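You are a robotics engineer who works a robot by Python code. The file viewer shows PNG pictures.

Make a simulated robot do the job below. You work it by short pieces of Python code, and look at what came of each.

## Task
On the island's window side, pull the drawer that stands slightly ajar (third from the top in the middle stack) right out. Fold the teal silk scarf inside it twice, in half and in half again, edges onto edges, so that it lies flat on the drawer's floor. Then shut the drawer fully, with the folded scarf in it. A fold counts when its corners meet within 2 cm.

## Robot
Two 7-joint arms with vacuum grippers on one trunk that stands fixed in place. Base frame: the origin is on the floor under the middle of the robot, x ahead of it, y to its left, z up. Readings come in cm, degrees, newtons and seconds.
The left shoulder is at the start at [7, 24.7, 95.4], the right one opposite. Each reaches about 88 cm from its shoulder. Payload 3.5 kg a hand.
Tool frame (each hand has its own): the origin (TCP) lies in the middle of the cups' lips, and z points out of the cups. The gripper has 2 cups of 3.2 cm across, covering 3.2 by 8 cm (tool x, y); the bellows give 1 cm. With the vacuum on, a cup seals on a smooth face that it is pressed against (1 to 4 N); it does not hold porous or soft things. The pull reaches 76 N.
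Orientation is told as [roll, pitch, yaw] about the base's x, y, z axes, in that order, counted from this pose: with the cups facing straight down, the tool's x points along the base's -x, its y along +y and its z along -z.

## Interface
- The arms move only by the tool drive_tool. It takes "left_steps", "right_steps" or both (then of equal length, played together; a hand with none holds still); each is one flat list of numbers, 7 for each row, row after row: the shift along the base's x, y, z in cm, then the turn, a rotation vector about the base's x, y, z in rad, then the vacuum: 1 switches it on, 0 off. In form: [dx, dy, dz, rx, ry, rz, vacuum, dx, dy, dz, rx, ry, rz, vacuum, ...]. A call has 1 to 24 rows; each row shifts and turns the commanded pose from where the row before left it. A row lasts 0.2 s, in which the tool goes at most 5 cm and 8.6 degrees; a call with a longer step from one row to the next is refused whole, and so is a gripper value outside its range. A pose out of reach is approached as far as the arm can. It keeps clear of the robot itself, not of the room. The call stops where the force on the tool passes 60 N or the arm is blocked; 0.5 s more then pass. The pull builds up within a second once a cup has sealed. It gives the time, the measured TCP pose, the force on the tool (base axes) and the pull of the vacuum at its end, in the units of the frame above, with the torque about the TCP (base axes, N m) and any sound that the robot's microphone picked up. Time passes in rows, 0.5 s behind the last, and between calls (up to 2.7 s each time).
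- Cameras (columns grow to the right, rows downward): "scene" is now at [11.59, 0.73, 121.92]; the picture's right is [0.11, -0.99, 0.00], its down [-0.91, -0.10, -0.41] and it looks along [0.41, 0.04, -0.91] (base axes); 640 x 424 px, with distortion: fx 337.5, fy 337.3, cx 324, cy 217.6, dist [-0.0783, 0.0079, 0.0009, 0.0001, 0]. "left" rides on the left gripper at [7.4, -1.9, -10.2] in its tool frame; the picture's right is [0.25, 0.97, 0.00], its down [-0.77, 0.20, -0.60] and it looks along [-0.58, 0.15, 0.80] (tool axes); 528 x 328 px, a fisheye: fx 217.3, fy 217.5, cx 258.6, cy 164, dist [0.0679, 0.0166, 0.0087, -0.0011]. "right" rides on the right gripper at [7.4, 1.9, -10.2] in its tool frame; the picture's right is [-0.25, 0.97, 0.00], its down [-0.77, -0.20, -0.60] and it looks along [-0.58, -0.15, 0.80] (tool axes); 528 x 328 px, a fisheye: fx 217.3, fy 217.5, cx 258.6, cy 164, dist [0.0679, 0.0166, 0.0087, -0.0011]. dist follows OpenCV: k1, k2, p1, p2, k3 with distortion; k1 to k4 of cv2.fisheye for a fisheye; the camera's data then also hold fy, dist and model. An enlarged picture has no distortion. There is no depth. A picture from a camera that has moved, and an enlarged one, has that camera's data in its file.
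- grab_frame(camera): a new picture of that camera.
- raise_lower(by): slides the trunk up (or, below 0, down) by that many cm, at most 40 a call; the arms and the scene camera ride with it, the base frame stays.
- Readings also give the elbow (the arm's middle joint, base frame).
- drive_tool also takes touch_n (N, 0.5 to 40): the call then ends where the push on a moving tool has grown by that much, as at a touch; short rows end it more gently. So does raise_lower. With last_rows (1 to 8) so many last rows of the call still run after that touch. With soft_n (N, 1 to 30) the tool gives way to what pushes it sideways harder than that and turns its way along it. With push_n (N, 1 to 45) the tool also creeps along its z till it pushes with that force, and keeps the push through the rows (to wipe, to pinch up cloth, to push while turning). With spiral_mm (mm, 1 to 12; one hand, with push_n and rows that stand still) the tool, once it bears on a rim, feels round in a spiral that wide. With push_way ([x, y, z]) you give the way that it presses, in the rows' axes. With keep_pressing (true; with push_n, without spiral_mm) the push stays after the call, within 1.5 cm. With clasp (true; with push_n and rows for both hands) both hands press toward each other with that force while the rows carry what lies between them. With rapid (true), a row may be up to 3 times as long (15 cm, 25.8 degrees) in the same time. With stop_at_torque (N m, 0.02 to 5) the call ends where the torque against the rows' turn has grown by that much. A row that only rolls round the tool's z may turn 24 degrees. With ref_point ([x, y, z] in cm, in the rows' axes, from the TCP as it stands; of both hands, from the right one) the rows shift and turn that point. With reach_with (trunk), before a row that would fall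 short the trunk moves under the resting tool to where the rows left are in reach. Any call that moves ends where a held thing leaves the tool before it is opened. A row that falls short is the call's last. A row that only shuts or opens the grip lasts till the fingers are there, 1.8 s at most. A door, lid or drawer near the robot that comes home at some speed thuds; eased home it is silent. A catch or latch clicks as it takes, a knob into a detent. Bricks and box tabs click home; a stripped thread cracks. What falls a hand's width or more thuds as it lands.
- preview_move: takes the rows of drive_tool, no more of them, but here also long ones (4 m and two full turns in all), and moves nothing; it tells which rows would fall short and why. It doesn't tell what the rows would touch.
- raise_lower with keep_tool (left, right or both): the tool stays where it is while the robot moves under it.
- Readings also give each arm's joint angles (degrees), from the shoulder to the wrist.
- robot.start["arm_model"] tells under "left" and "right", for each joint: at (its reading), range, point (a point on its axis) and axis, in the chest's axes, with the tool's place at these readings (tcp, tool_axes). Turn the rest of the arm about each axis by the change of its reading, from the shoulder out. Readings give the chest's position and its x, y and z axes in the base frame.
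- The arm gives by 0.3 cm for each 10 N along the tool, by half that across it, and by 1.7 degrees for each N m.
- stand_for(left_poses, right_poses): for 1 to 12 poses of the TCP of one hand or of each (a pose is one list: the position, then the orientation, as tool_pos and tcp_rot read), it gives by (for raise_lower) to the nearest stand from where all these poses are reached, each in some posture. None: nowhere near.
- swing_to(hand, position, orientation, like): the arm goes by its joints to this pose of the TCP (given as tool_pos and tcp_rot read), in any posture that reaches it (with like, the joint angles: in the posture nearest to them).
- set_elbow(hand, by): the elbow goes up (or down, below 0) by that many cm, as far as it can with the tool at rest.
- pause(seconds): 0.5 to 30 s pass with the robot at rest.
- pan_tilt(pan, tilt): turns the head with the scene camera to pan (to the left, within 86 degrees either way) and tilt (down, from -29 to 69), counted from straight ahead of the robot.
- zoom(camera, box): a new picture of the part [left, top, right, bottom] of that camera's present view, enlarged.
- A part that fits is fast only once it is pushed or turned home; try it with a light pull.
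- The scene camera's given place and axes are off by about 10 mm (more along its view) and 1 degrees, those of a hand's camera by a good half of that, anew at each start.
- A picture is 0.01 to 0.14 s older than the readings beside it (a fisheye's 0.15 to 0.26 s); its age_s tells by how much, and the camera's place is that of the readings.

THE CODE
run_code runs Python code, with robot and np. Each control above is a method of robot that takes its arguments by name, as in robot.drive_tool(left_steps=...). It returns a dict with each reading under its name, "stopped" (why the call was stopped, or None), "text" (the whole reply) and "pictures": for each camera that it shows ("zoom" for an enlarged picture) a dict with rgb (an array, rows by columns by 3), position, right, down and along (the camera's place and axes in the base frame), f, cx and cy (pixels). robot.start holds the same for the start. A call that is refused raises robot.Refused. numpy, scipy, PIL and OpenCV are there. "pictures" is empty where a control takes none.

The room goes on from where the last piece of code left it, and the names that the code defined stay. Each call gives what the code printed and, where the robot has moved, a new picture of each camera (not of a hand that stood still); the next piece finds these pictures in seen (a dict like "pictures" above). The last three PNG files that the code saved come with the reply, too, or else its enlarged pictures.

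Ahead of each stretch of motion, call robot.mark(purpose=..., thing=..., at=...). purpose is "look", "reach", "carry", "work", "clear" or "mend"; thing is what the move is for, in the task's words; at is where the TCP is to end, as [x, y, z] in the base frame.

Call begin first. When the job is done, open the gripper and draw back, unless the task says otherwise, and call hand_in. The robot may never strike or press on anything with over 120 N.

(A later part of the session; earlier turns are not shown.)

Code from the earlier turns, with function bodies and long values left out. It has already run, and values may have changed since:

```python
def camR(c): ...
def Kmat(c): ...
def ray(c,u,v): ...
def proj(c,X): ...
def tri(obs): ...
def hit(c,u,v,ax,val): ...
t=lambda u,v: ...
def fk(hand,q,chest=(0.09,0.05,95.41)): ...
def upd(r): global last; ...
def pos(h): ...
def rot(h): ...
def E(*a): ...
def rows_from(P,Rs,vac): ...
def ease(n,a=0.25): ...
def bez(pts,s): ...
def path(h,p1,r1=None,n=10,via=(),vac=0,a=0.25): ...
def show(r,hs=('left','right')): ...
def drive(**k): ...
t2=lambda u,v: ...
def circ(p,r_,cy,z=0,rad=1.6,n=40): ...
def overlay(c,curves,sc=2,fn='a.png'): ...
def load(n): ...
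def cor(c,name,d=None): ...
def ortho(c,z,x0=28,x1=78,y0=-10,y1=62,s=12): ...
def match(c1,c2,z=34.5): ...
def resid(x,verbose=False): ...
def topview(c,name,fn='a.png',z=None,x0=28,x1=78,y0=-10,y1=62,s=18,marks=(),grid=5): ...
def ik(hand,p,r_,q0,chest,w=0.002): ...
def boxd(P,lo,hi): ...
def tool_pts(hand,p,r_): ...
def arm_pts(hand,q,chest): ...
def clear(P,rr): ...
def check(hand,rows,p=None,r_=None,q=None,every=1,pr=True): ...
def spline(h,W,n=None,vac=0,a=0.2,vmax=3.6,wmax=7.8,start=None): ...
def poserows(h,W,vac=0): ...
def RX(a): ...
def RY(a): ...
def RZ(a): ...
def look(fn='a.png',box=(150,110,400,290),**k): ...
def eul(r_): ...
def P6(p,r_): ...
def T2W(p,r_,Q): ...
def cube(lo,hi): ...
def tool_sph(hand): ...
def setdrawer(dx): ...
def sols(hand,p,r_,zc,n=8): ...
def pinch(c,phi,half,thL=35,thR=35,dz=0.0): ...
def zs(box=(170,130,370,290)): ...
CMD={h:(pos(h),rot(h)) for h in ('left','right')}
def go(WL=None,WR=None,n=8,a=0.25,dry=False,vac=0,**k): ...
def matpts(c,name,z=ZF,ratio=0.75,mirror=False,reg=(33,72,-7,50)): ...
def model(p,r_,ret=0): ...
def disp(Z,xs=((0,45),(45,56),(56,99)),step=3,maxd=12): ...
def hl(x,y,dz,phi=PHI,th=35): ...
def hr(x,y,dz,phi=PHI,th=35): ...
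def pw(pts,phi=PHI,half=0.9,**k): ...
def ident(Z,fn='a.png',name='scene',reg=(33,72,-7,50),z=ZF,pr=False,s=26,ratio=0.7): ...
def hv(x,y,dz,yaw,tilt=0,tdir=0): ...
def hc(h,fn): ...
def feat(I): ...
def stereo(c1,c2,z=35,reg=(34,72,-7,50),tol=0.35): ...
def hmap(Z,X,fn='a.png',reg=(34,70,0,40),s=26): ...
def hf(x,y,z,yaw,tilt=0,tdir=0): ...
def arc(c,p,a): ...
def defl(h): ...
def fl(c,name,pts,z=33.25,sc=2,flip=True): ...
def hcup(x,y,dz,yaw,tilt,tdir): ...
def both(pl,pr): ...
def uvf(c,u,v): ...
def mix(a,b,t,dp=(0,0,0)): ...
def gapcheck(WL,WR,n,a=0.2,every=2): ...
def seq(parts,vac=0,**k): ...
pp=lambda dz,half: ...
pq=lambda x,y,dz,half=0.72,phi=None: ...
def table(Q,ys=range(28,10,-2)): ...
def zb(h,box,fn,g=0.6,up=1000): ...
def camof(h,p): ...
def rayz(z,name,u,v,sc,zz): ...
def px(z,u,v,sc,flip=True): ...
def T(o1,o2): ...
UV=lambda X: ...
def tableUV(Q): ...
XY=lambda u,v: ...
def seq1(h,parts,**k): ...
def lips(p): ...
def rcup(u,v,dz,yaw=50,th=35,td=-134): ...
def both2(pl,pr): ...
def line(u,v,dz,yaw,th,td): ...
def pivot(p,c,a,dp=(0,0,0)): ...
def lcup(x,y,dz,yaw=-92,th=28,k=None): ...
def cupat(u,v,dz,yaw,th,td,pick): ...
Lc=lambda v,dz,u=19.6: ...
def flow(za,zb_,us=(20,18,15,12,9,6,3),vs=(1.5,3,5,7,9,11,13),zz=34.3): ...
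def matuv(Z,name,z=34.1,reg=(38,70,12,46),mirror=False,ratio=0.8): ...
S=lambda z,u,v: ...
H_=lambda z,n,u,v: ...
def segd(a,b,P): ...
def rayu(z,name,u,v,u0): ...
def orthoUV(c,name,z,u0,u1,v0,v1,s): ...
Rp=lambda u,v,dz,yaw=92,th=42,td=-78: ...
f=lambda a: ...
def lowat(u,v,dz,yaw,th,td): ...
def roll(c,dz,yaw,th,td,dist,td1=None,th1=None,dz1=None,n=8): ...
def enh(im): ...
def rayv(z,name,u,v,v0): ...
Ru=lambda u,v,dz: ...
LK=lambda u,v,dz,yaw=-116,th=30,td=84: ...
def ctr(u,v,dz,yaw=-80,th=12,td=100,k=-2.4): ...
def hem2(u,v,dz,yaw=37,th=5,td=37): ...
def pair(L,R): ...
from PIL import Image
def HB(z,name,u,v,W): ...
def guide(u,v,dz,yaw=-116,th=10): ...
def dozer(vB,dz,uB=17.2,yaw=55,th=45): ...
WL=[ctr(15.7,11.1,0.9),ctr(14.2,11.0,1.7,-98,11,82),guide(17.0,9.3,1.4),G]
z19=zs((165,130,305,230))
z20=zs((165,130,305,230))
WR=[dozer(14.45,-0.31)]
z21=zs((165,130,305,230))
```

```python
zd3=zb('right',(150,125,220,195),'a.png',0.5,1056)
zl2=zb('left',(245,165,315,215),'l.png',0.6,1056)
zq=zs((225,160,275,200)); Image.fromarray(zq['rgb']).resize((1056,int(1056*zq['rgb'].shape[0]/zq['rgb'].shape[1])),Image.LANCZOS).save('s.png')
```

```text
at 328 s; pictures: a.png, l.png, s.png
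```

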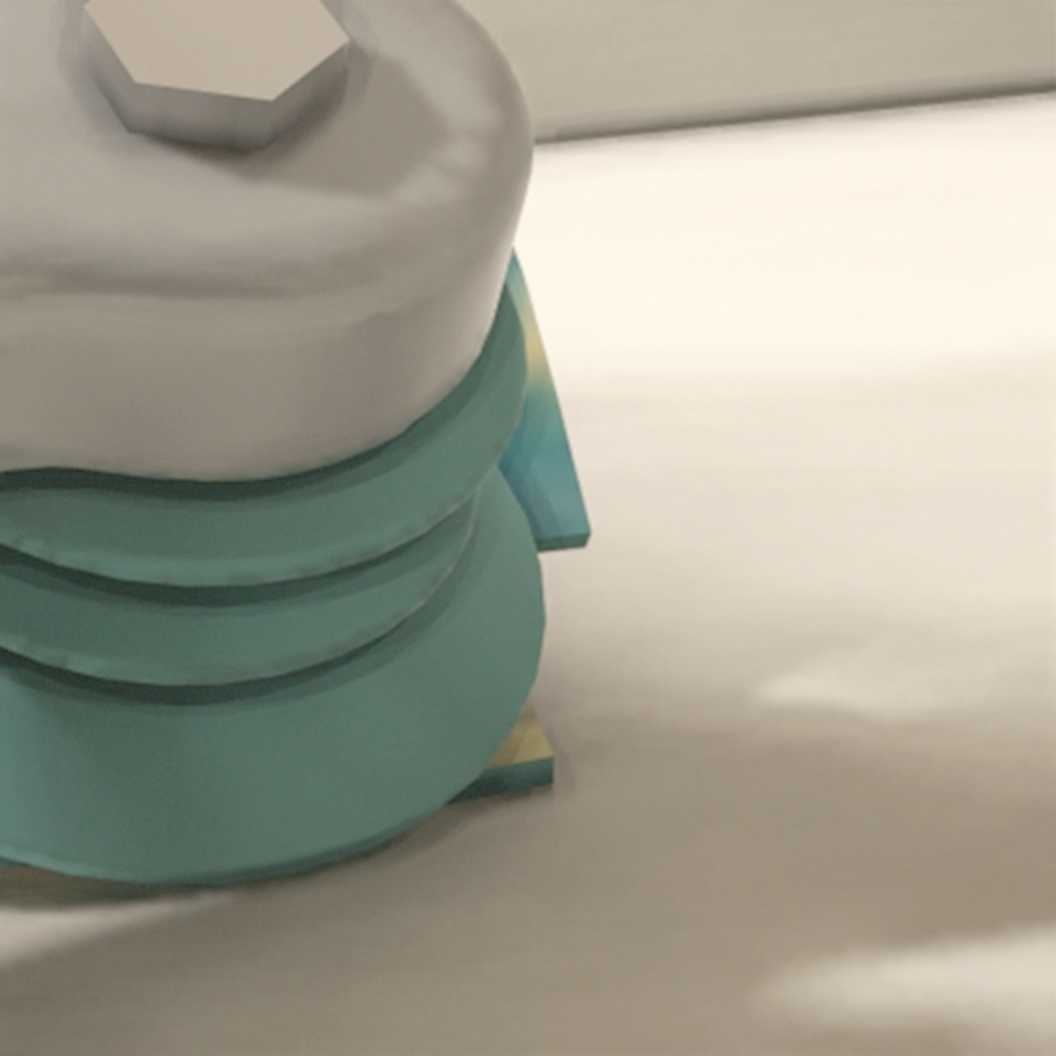

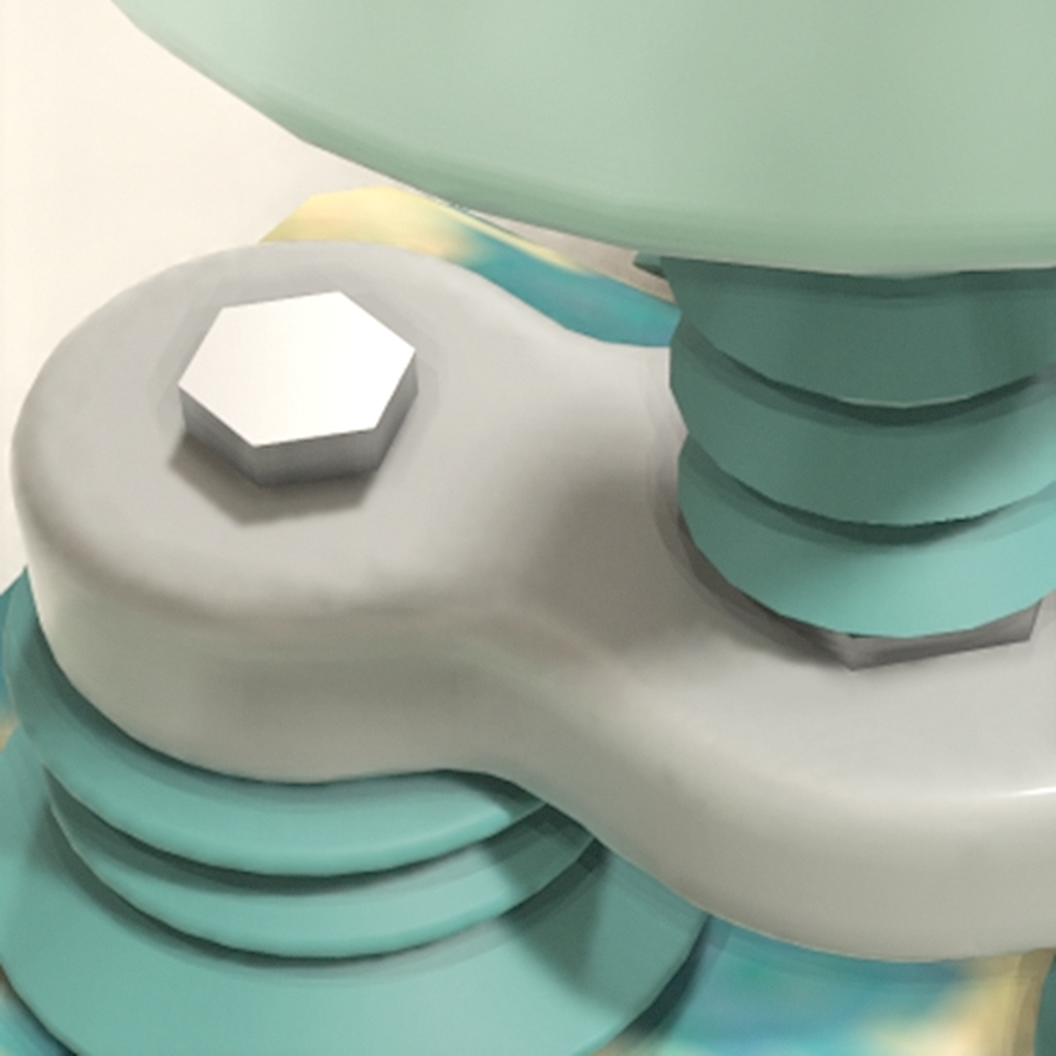

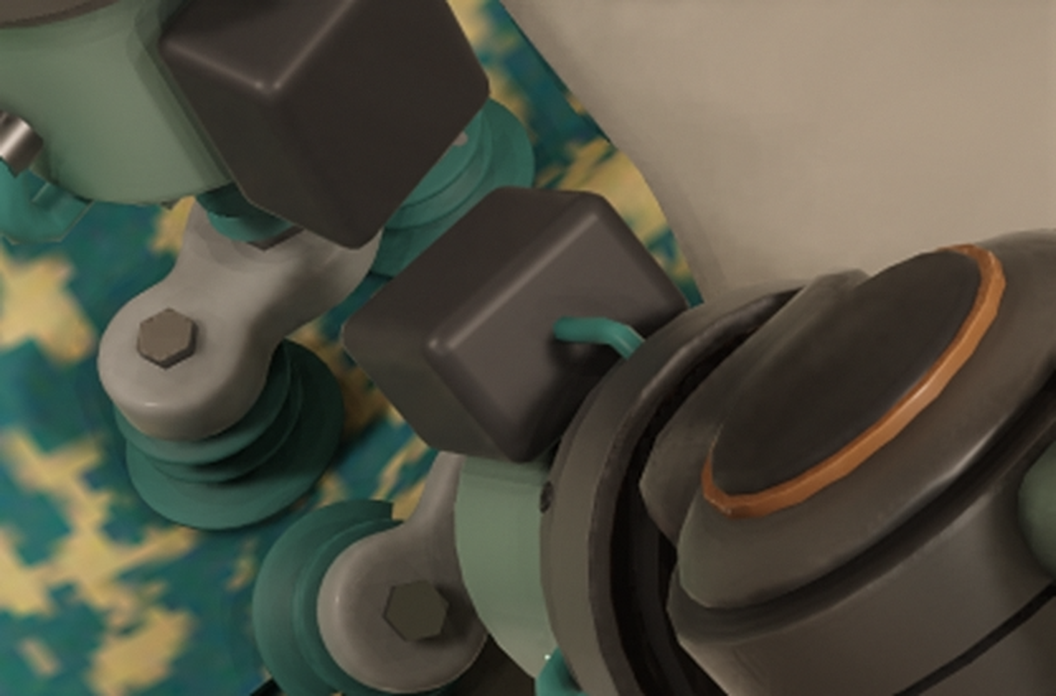

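```python
WL=[guide(17.1,9.0,1.4),guide(17.8,9.2,2.9)]
gapcheck(WL,[CMD['right']],5,a=0.25,every=1)
```

```text
1 [53.3 26.  34.4] [50.4 23.4 34.2] gap 0.3 (4.9, 'h2', 14) (3.5, 'front', 10) err 0.0 0.0
2 [53.5 26.  35.1] [50.4 23.4 34.2] gap 0.6 (4.6, 'h2', 15) (3.5, 'front', 10) err 0.0 0.0
3 [53.6 25.9 35.7] [50.4 23.4 34.2] gap 0.8 (4.4, 'h2', 15) (3.5, 'front', 10) err 0.0 0.0
4 [53.8 25.6 36.3] [50.4 23.4 34.2] gap 1.0 (4.2, 'h2', 15) (3.5, 'front', 10) err 0.0 0.0
5 [53.8 25.4 36.6] [50.4 23.4 34.2] gap 1.0 (4.1, 'h2', 16) (3.5, 'front', 10) err 0.0 0.0
every row is in reach
at 328 s; pictures: scene
```

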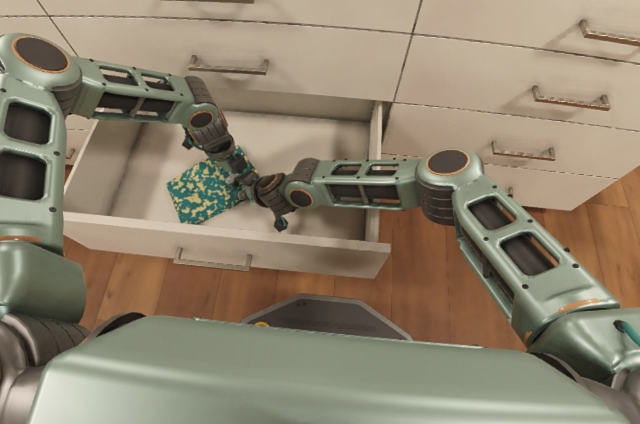

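```python
robot.mark(purpose='work',thing='teal silk scarf',at=list(WL[-1][0].round(1)))
r=go(WL=WL,n=5)
z22=zs((165,130,305,230)); Image.fromarray(z22['rgb']).save('s.png')
flow(z21,z22)
zd4=zb('right',(170,70,350,190),'a.png',0.5,1056)
zl=zb('left',(140,60,380,240),'l.png',0.6,1056)
```

```text
t 329.1 stopped None chest [0.04, 0.02, 80.24] []
  left [53.63, 25.29, 36.36] [0.1, -10.2, -115.8] F [0.0, -0.5, -0.5] T [0.04, 0.02, 0.03] pull 0.0 q [94.3, 29.4, 42.2, 84.2, 39.2, -16.6, -148.3] el [39.23, 40.36, 80.31]
u\v (1.5, 3, 5, 7, 9, 11, 13)
20   0.4, 0.6?  -0.1,-1.0?   0.1, 0.3?  -0.4,-6.5?  -0.1,-0.5?  -0.0,-0.6   -0.1,-0.1 
18   1.6,-2.5    0.6,-2.0?   1.5,-0.9?   1.4,-4.5   -0.2,-0.4?   0.0,-0.0   -0.0,-0.0 
15   1.2,-2.5    1.3,-2.3    1.3,-2.2    1.2,-2.0    1.4,-1.7?   0.3,-0.1   -0.1,-0.2 
12   1.6, 2.2?  -0.1,-0.4   -0.1,-0.4?  -0.1,-0.4    0.1,-0.0?   1.6,-1.4?   1.3,-0.2?
9  -0.0,-0.3   -0.2,-0.3   -0.2,-0.3?  -0.1,-0.4   -0.1,-0.4   -0.1,-0.4   -0.0,-0.4 
6  -0.2,-0.3   -0.2,-0.4   -0.2,-0.3   -0.1,-0.3   -0.1,-0.3   -0.0,-0.3    0.0,-0.2 
3  -0.2,-0.3   -0.2,-0.3   -0.2,-0.2   -0.1,-0.2   -0.0,-0.2   -0.0,-0.2    0.1,-0.2
at 329 s; pictures: scene, left, s.png, a.png, l.png
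```

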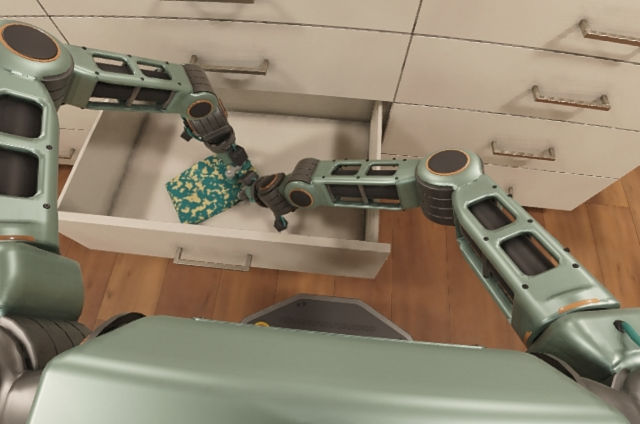

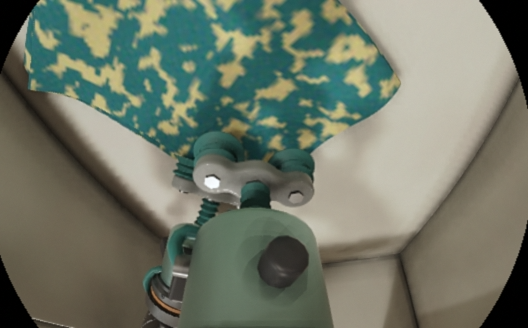

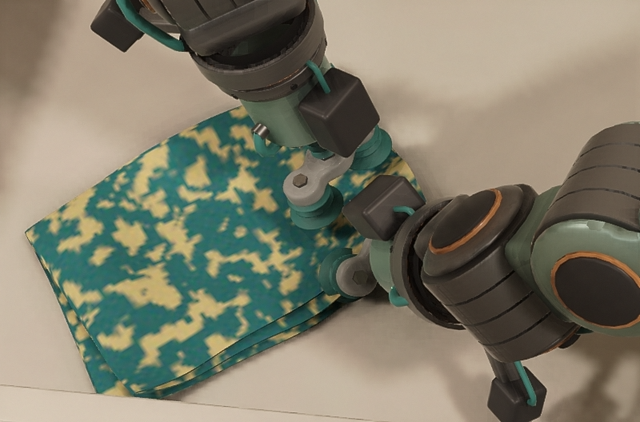

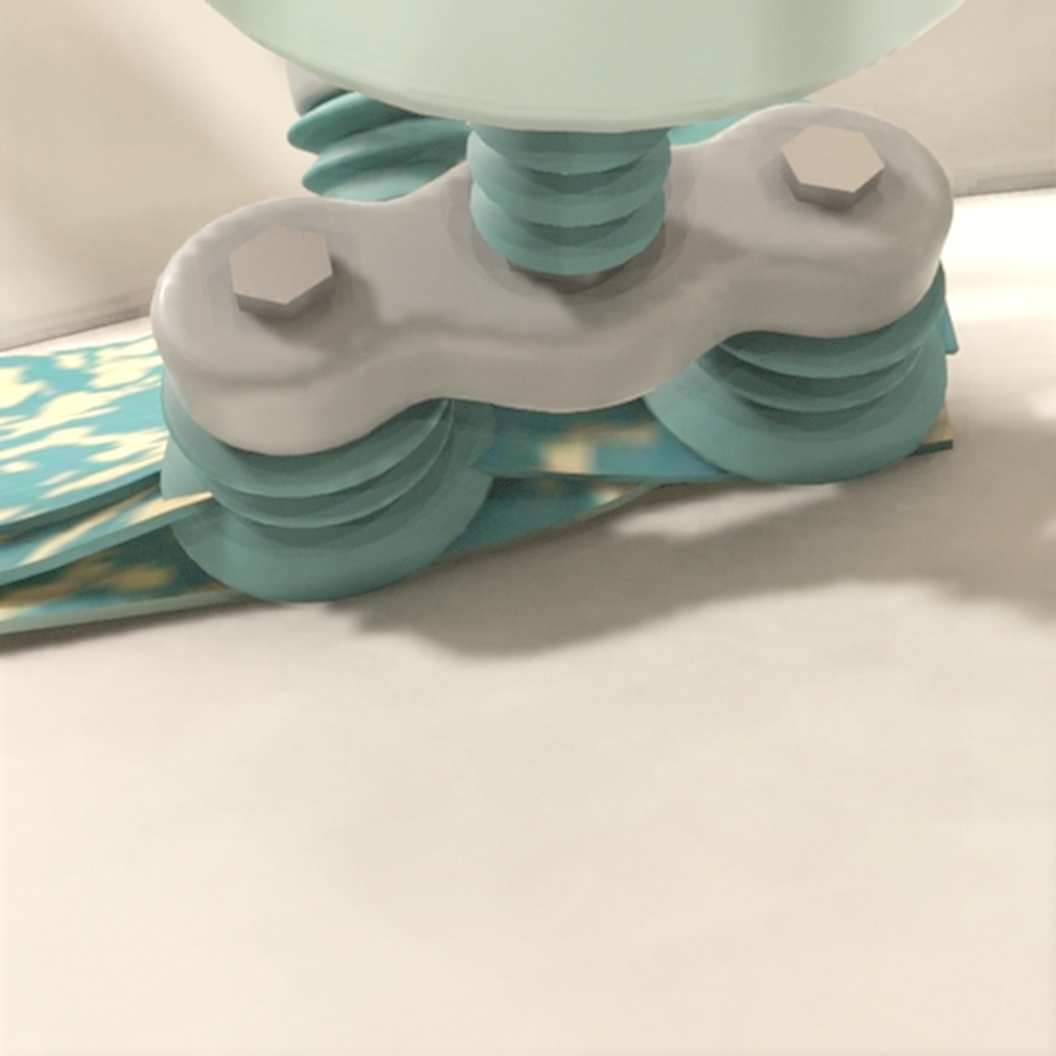

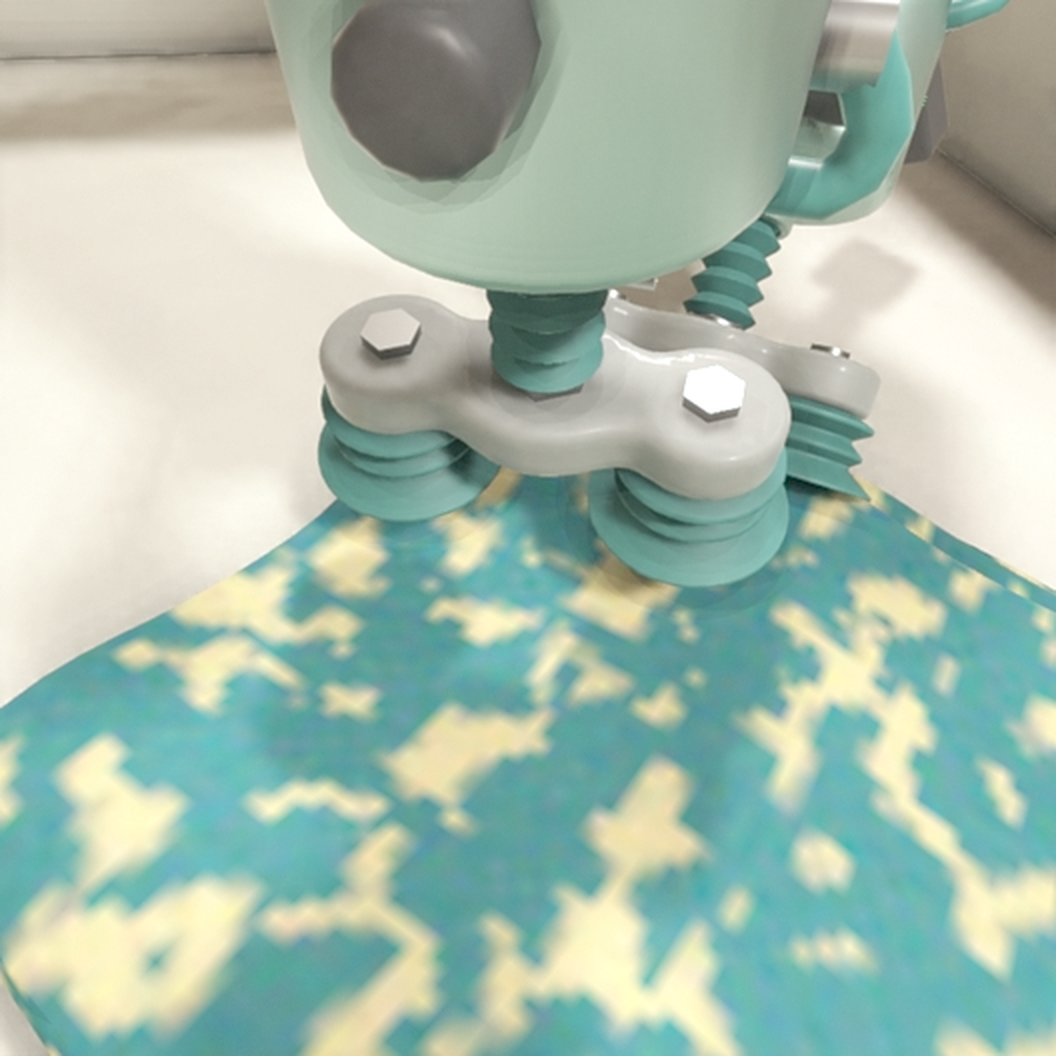

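```python
def dz2(vB,dz,uB=17.2,yaw=55,th=45,td=None):
    td=yaw-180 if td is None else td
    p=hv(0,0,dz,yaw,th,td); c=p[0]+p[1].apply([0,-2.4,0]); 
    # keep the hem-side rim point of cup B at (uB,vB)
    q=c+p[1].apply([-1.6,0,0]); return (p[0]+np.r_[XY(uB,vB)-q[:2],0],p[1])
print(dz2(14.45,-0.31)[0],CMD['right'][0])
A=guide(17.3,3.6,-0.25,-116,4)
print([np.round(UV(A[0]+A[1].apply([0,k,0])),1) for k in (2.4,-2.4)])
for yaw,th,td in [(55,35,-125),(55,28,-125),(55,22,-125),(55,22,-110),(55,18,-110),(55,18,-95),(62,20,-118),(62,15,-118),(55,12,-125)]:
    D=dz2(14.45,-0.31,yaw=yaw,th=th,td=td); print(yaw,th,td,end=' '); pair(A,D)
print(robot.start['arm_model']['right'])
```

```text
[50.44 23.43 34.22] [50.44 23.43 34.22]
[array([17.3,  3.6, -0. ]), array([12.8,  5.3, -0. ])]
55 35 -125 gap 3.6 (11, 11) L (2.1, 'h2', 13) [  90.   25.   39.   72.   38.  -18. -153.] 0.0 R (5.0, 'front', 9) [ 66. -14.  72.  59.  32.  23. -82.] 0.0
55 28 -125 gap 2.6 (11, 11) L (2.1, 'h2', 13) [  90.   25.   39.   72.   38.  -18. -153.] 0.0 R (5.4, 'front', 9) [ 67. -19.  73.  51.  41.  18. -81.] 0.0
55 22 -125 gap 1.7 (11, 11) L (2.1, 'h2', 13) [  90.   25.   39.   72.   38.  -18. -153.] 0.0 R (5.8, 'front', 9) [  59.  -23.   94.   39.   51.   28. -100.] 0.0
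55 22 -110 gap 1.3 (11, 11) L (2.1, 'h2', 13) [  90.   25.   39.   72.   38.  -18. -153.] 0.0 R (5.7, 'front', 7) [  57.  -23.  104.   34.   53.   28. -109.] 0.0
55 18 -110 gap 0.7 (11, 11) L (2.1, 'h2', 13) [  90.   25.   39.   72.   38.  -18. -153.] 0.0 R (2.8, 'front', 7) [  49.  -23.  123.   37.   52.   47. -125.] 0.9
55 18 -95 gap 0.3 (11, 11) L (2.1, 'h2', 13) [  90.   25.   39.   72.   38.  -18. -153.] 0.0 R (3.9, 'front', 7) [  52.  -23.  122.   34.   56.   41. -122.] 1.5
62 20 -118 gap 1.8 (11, 11) L (2.1, 'h2', 13) [  90.   25.   39.   72.   38.  -18. -153.] 0.0 R (2.7, 'front', 7) [  49.  -23.  119.   38.   50.   46. -131.] 0.1
62 15 -118 gap 1.1 (11, 11) L (2.1, 'h2', 13) [  90.   25.   39.   72.   38.  -18. -153.] 0.0 R (1.9, 'front', 7) [  47.  -23.  124.   39.   50.   53. -134.] 1.4
55 12 -125 gap 0.3 (11, 11) L (2.1, 'h2', 13) [  90.   25.   39.   72.   38.  -18. -153.] 0.0 R (1.4, 'front', 7) [  46.  -23.  125.   40.   48.   57. -130.] 2.3
{'at': [106.71, -8.47, 62.28, 77.02, 63.84, -22.68, -3.29], 'range': [[-66.0, 170.0], [-23.0, 147.0], [-147.0, 147.0], [2.0, 144.0], [-84.0, 84.0], [-115.0, 115.0], [-172.0, 172.0]], 'point': [[6.98, -17.44, 0.0], [6.98, -24.69, 0.0], [17.14, -23.11, 3.05], [40.85, -16.71, 8.67], [49.39, 5.82, -0.54], [52.38, 5.65, -7.71], [52.38, 5.65, -13.21]], 'axis': [[0.0, -1.0, -0.0002], [0.2877, 0.0002, -0.9577], [0.9473, 0.1472, 0.2846], [-0.3203, 0.4599, 0.8282], [-0.9211, 0.0533, -0.3858], [-0.0576, -0.9983, -0.0003], [0.0001, 0.0003, -1.0]], 'slides': [False, False, False, False, False, False, False], 'tcp': [52.38, 5.65, -26.71], 'tool_axes': [[-1.0, 0.0002, -0.0001], [0.0002, 1.0, 0.0003], [0.0001, 0.0003, -1.0]]}
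at 329 s; pictures: none, as the robot has not moved
```

```python
A=ctr(16.3,4.0,-0.25,-114,5,100,k=2.4)
print([np.round(UV(A[0]+A[1].apply([0,k,0])),1) for k in (2.4,-2.4)],[np.round(UV(l),1) for l in lips(A)])
A=ctr(16.2,4.0,-0.25,-114,2,66,k=2.4)
print([np.round(UV(A[0]+A[1].apply([0,k,0])),1) for k in (2.4,-2.4)],[np.round(UV(l),1) for l in lips(A)])
WL=[ctr(16.8,6.5,3.0,-115,6,65,k=2.4),ctr(16.2,4.1,1.7,-114,2,66,k=2.4),A]
gapcheck(WL,[CMD['right']],8,a=0.25)
for th in (35,26):
    pair(A,dz2(14.1,-0.33,th=th))
```

```text
[array([16.3,  4. ,  0.2]), array([11.9,  5.8, -0. ])] [array([15. ,  3.1,  0.1]), array([10.5,  4.9, -0.1])]
[array([16.2,  4. , -0.1]), array([11.8,  5.8, -0.1])] [array([15.6,  2.5, -0.1]), array([11.2,  4.3, -0.1])]
2 [54.3 26.6 36.6] [50.4 23.4 34.2] gap 1.8 (3.8, 'h2', 16) (3.5, 'front', 10) err 0.0 0.0
4 [55.6 28.8 36.3] [50.4 23.4 34.2] gap 3.4 (3.2, 'h2', 15) (3.5, 'front', 10) err 0.0 0.0
6 [56.4 30.  34.6] [50.4 23.4 34.2] gap 4.3 (3.0, 'h2', 14) (3.5, 'front', 10) err 0.0 0.0
8 [56.4 30.1 33.2] [50.4 23.4 34.2] gap 4.4 (3.3, 'h2', 13) (3.5, 'front', 10) err 0.0 0.0
every row is in reach
gap 2.5 (11, 11) L (3.3, 'h2', 13) [  91.   27.   39.   75.   39.  -14. -150.] 0.0 R (5.2, 'front', 9) [ 66. -15.  72.  58.  32.  22. -82.] 0.0
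gap 1.1 (11, 11) L (3.3, 'h2', 13) [  91.   27.   39.   75.   39.  -14. -150.] 0.0 R (5.8, 'front', 9) [ 67. -22.  73.  46.  44.  15. -81.] 0.0
at 329 s; pictures: scene
```

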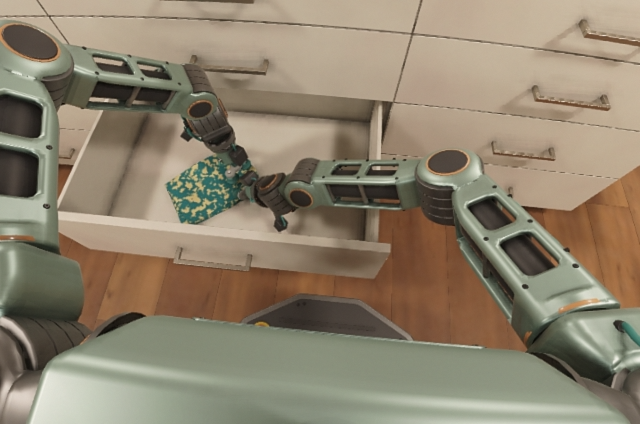

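```python
robot.mark(purpose='work',thing='teal silk scarf',at=list(WL[-1][0].round(1)))
r=go(WL=WL,n=8)
z23=zs((165,130,305,230)); Image.fromarray(z23['rgb']).save('s.png')
flow(z22,z23)
zl=zb('left',(140,100,380,240),'l.png',0.6,1056)
zq=zs((225,150,275,190)); Image.fromarray(zq['rgb']).resize((1056,int(1056*zq['rgb'].shape[0]/zq['rgb'].shape[1])),Image.LANCZOS).save('q.png')
```

```text
t 331.1 stopped None chest [0.02, 0.02, 80.23] []
  left [56.14, 29.96, 33.4] [0.1, -2.1, -113.9] F [-0.7, -0.4, 2.5] T [0.01, -0.02, -0.04] pull 0.2 q [90.9, 27.2, 39.2, 76.1, 39.4, -13.2, -149.9] el [39.65, 39.37, 78.15]
u\v (1.5, 3, 5, 7, 9, 11, 13)
20  -2.1,-1.4   -1.0,-0.8?  -0.7,-1.3?  -0.2,-4.2?   0.1,-2.0?   0.0, 0.0   -0.1,-0.0 
18  -1.9,-1.3   -1.9,-1.3   -1.9,-1.3   -1.3,-1.0?  -0.1,-0.1?  -0.0,-0.0    0.0,-0.0 
15  -1.2,-0.9   -0.8, 2.6?   0.5, 3.2?  -0.5, 1.2?   1.3, 1.0?  -5.2,-0.7?  -0.0,-0.0 
12  -0.0, 0.7?  -0.1, 0.5?  -0.0,-0.5?  -0.8, 3.0?   0.1, 0.0?   0.0,-0.1    0.0,-0.0 
9  -0.0, 0.2    0.1, 0.2    0.0, 0.1    0.0, 0.1    0.0, 0.0    0.0,-0.0    0.0,-0.0 
6   0.0, 0.1    0.0, 0.0    0.0,-0.0    0.0,-0.0    0.0,-0.0    0.0,-0.0    0.0,-0.0 
3   0.1,-0.0    0.0,-0.1    0.0,-0.1    0.0,-0.1    0.0,-0.1    0.0,-0.0    0.0,-0.0
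at 331 s; pictures: scene, left, s.png, l.png, q.png
```

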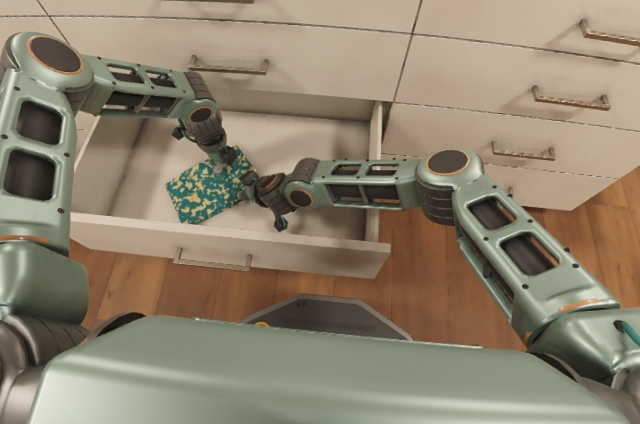

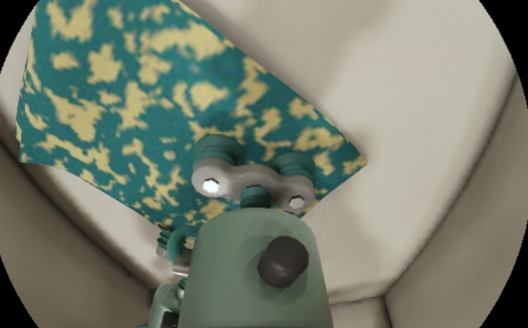

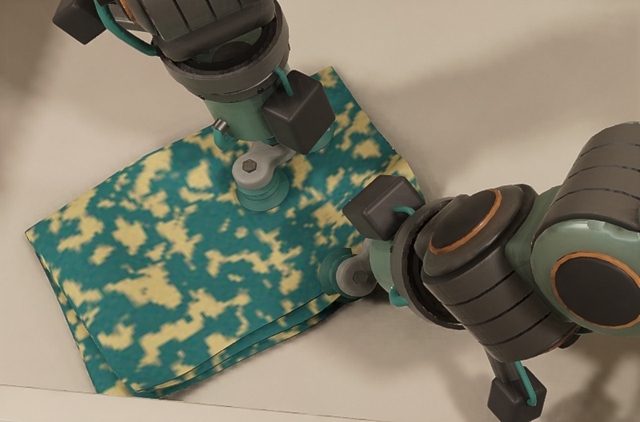

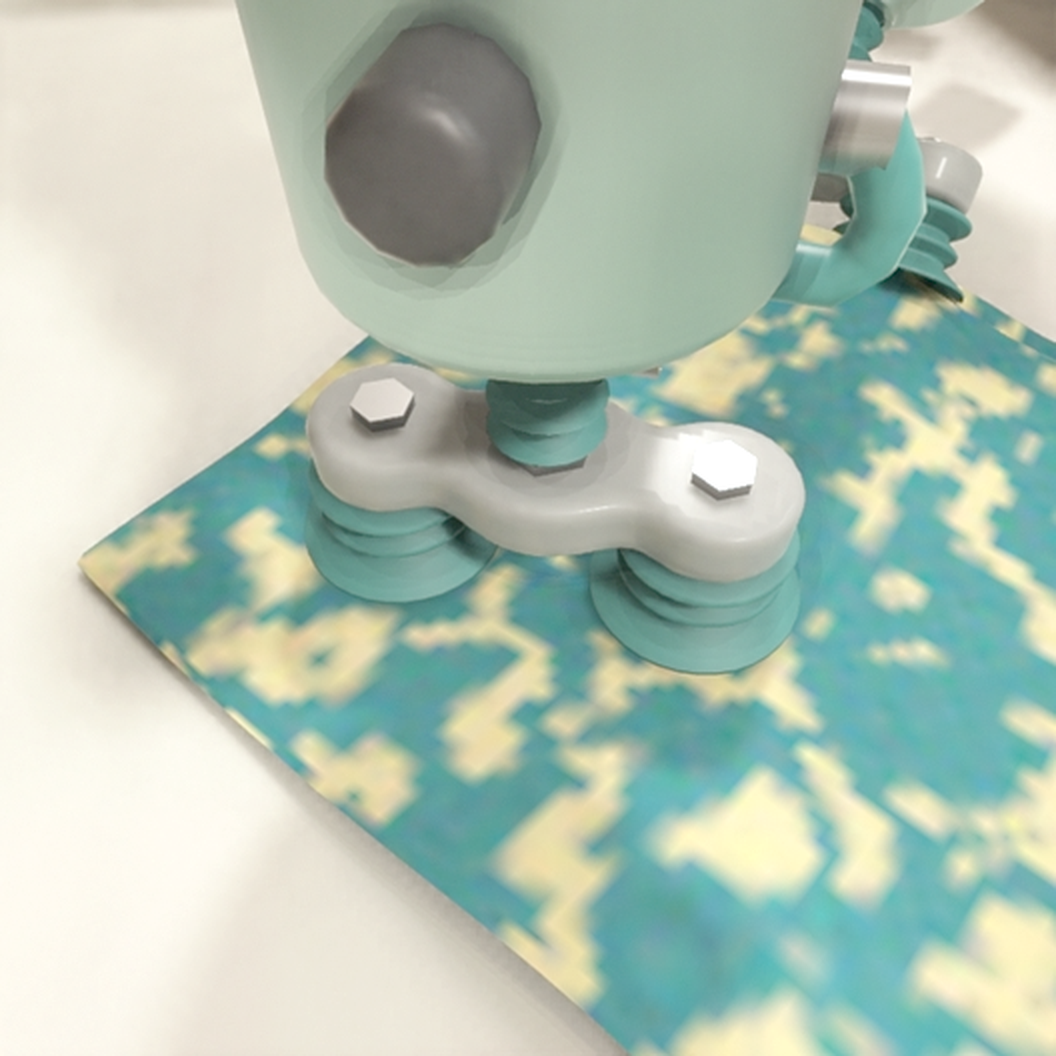

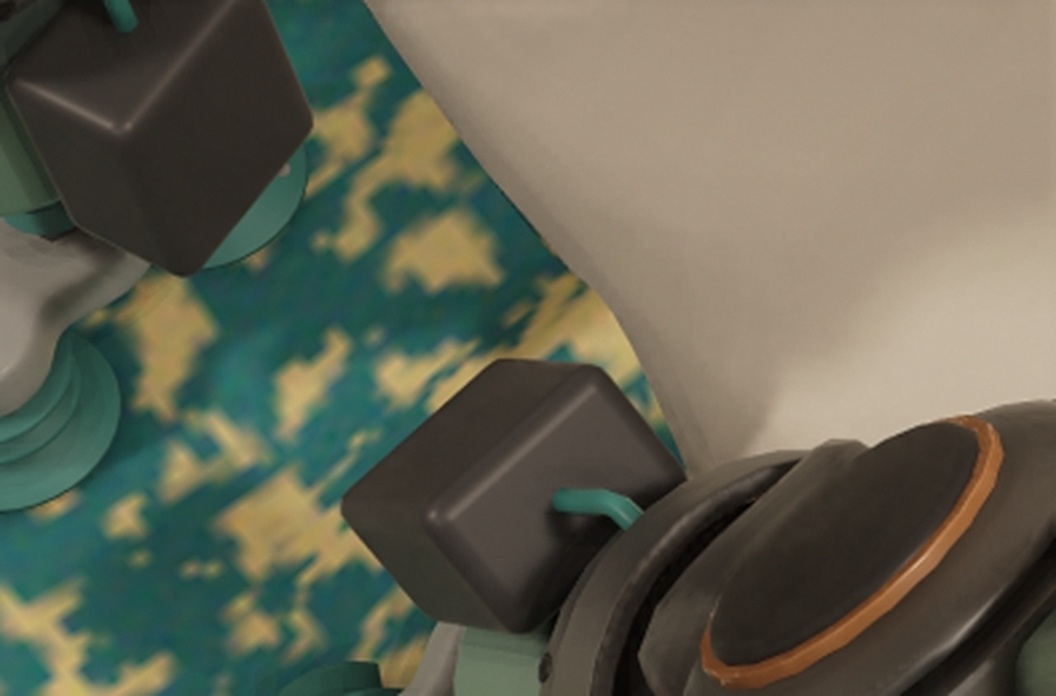

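```python
WR=[dz2(14.15,-0.33,th=40),dz2(14.1,-0.36,th=27)]
robot.mark(purpose='work',thing='teal silk scarf',at=list(WR[-1][0].round(1)))
r=go(WR=WR,n=7)
z24=zs((165,130,305,230)); Image.fromarray(z24['rgb']).save('s.png')
flow(z23,z24)
zd5=zb('right',(170,70,350,190),'a.png',0.5,1056)
zl=zb('left',(120,150,260,250),'l.png',0.6,1056)
```

```text
t 332.7 stopped None chest [-0.1, 0.04, 80.45] []
  right [50.75, 23.73, 33.97] [0.0, -27.0, 55.0] F [-0.3, -0.2, 0.4] T [0.03, 0.0, 0.01] pull 0.1 q [66.4, -20.6, 74.2, 48.0, 42.7, 17.0, -82.3] el [36.47, -9.25, 66.73]
u\v (1.5, 3, 5, 7, 9, 11, 13)
20  -0.0,-0.0    0.0,-0.0    0.1,-0.1?   3.1, 1.3?  13.4,-3.2?  11.2, 3.6?   7.3,-1.9?
18  -0.0, 0.0?   0.0, 0.0    0.0, 0.0?   3.3,-2.0?   2.8,-3.6?   4.1,-1.6?   3.7,-2.0?
15  -0.0, 0.0   -0.1,-0.1   -0.6, 3.4?  -2.4, 1.7?  -1.7, 1.0?  -0.6,-2.1?  -1.1,-1.2?
12  -0.0, 0.0?  -0.0, 0.0   -0.1,-0.0?  -2.9, 0.6?   0.1,-0.1?  -0.1,-0.9   -0.2,-1.0?
9  -0.1, 0.1   -0.1, 0.1?  -0.0,-0.0?  -0.0, 0.0?   0.0,-0.0?   0.0,-0.3?   0.0,-0.5 
6  -0.0,-0.0   -0.0,-0.0?  -0.0,-0.0?  -0.1,-0.1?   0.0,-0.1    0.0,-0.2    0.1,-0.2 
3   0.0,-0.0   -0.0,-0.0   -0.0,-0.0   -0.0,-0.0   -0.0,-0.1    0.0,-0.1    0.1,-0.1
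at 333 s; pictures: scene, right, s.png, a.png, l.png
```

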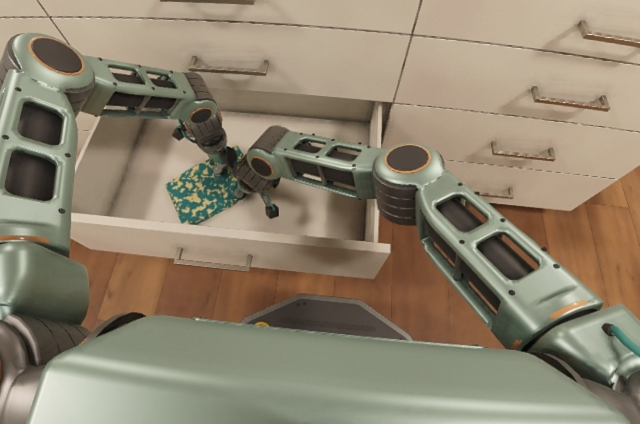

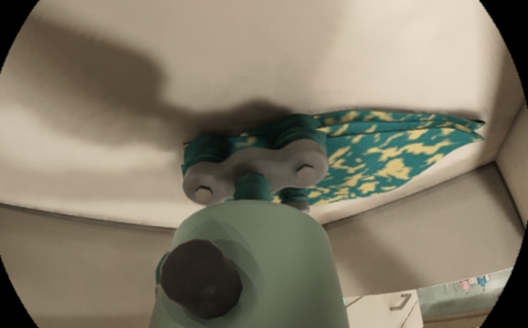

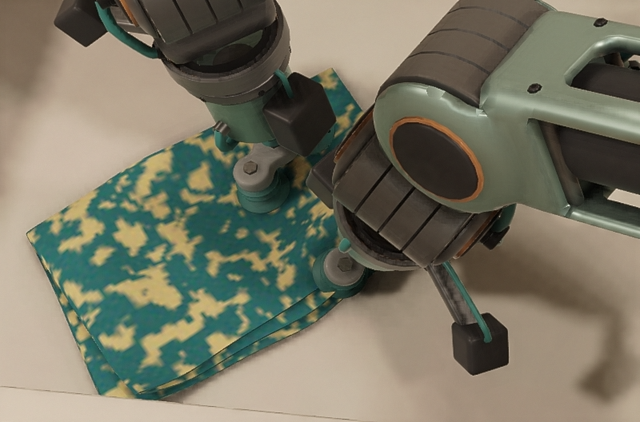

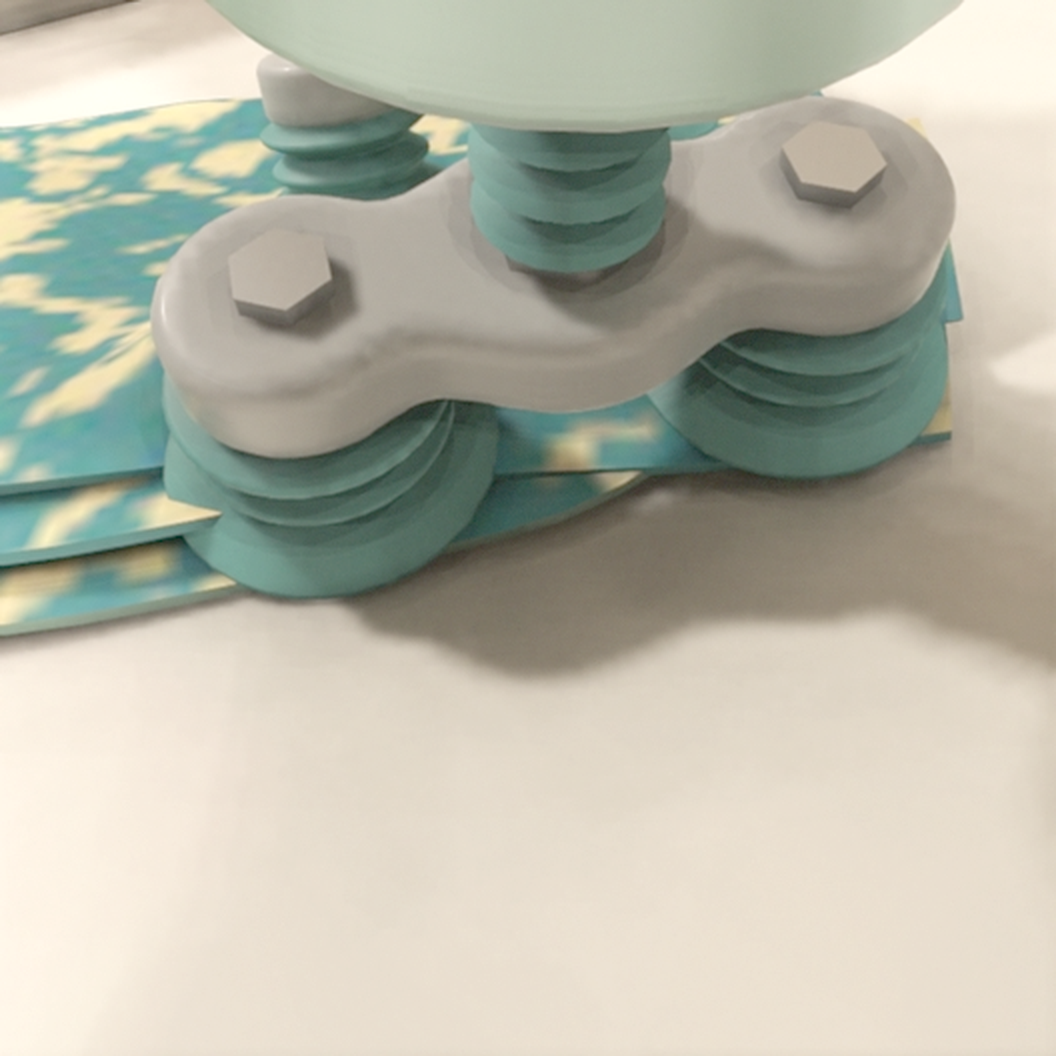

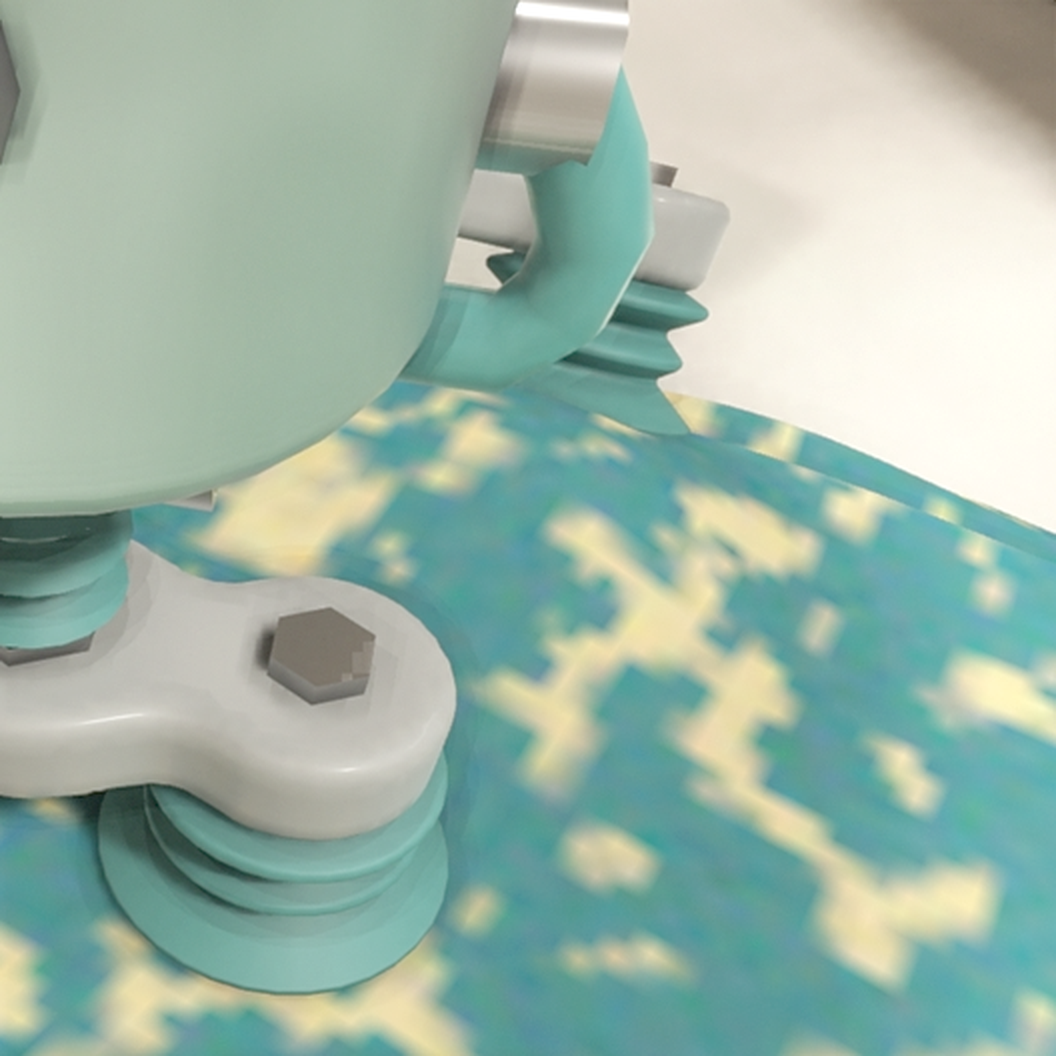

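```python
WR=[dz2(14.1,-0.95,th=26)]
robot.mark(purpose='work',thing='teal silk scarf',at=list(WR[-1][0].round(1)))
r=go(WR=WR,n=4)
zd6=zb('right',(170,70,350,190),'a.png',0.5,1056)
zl=zb('left',(120,150,260,250),'l.png',0.6,1056)
```

```text
t 334.0 stopped None chest [-0.11, 0.02, 80.45] []
  right [50.67, 23.78, 33.44] [0.1, -26.2, 55.0] F [0.2, 0.1, 3.4] T [-0.07, 0.05, -0.01] pull 0.0 q [66.0, -21.6, 73.9, 45.9, 43.0, 16.0, -82.7] el [35.91, -8.7, 66.45]
at 334 s; pictures: scene, right, a.png, l.png
```

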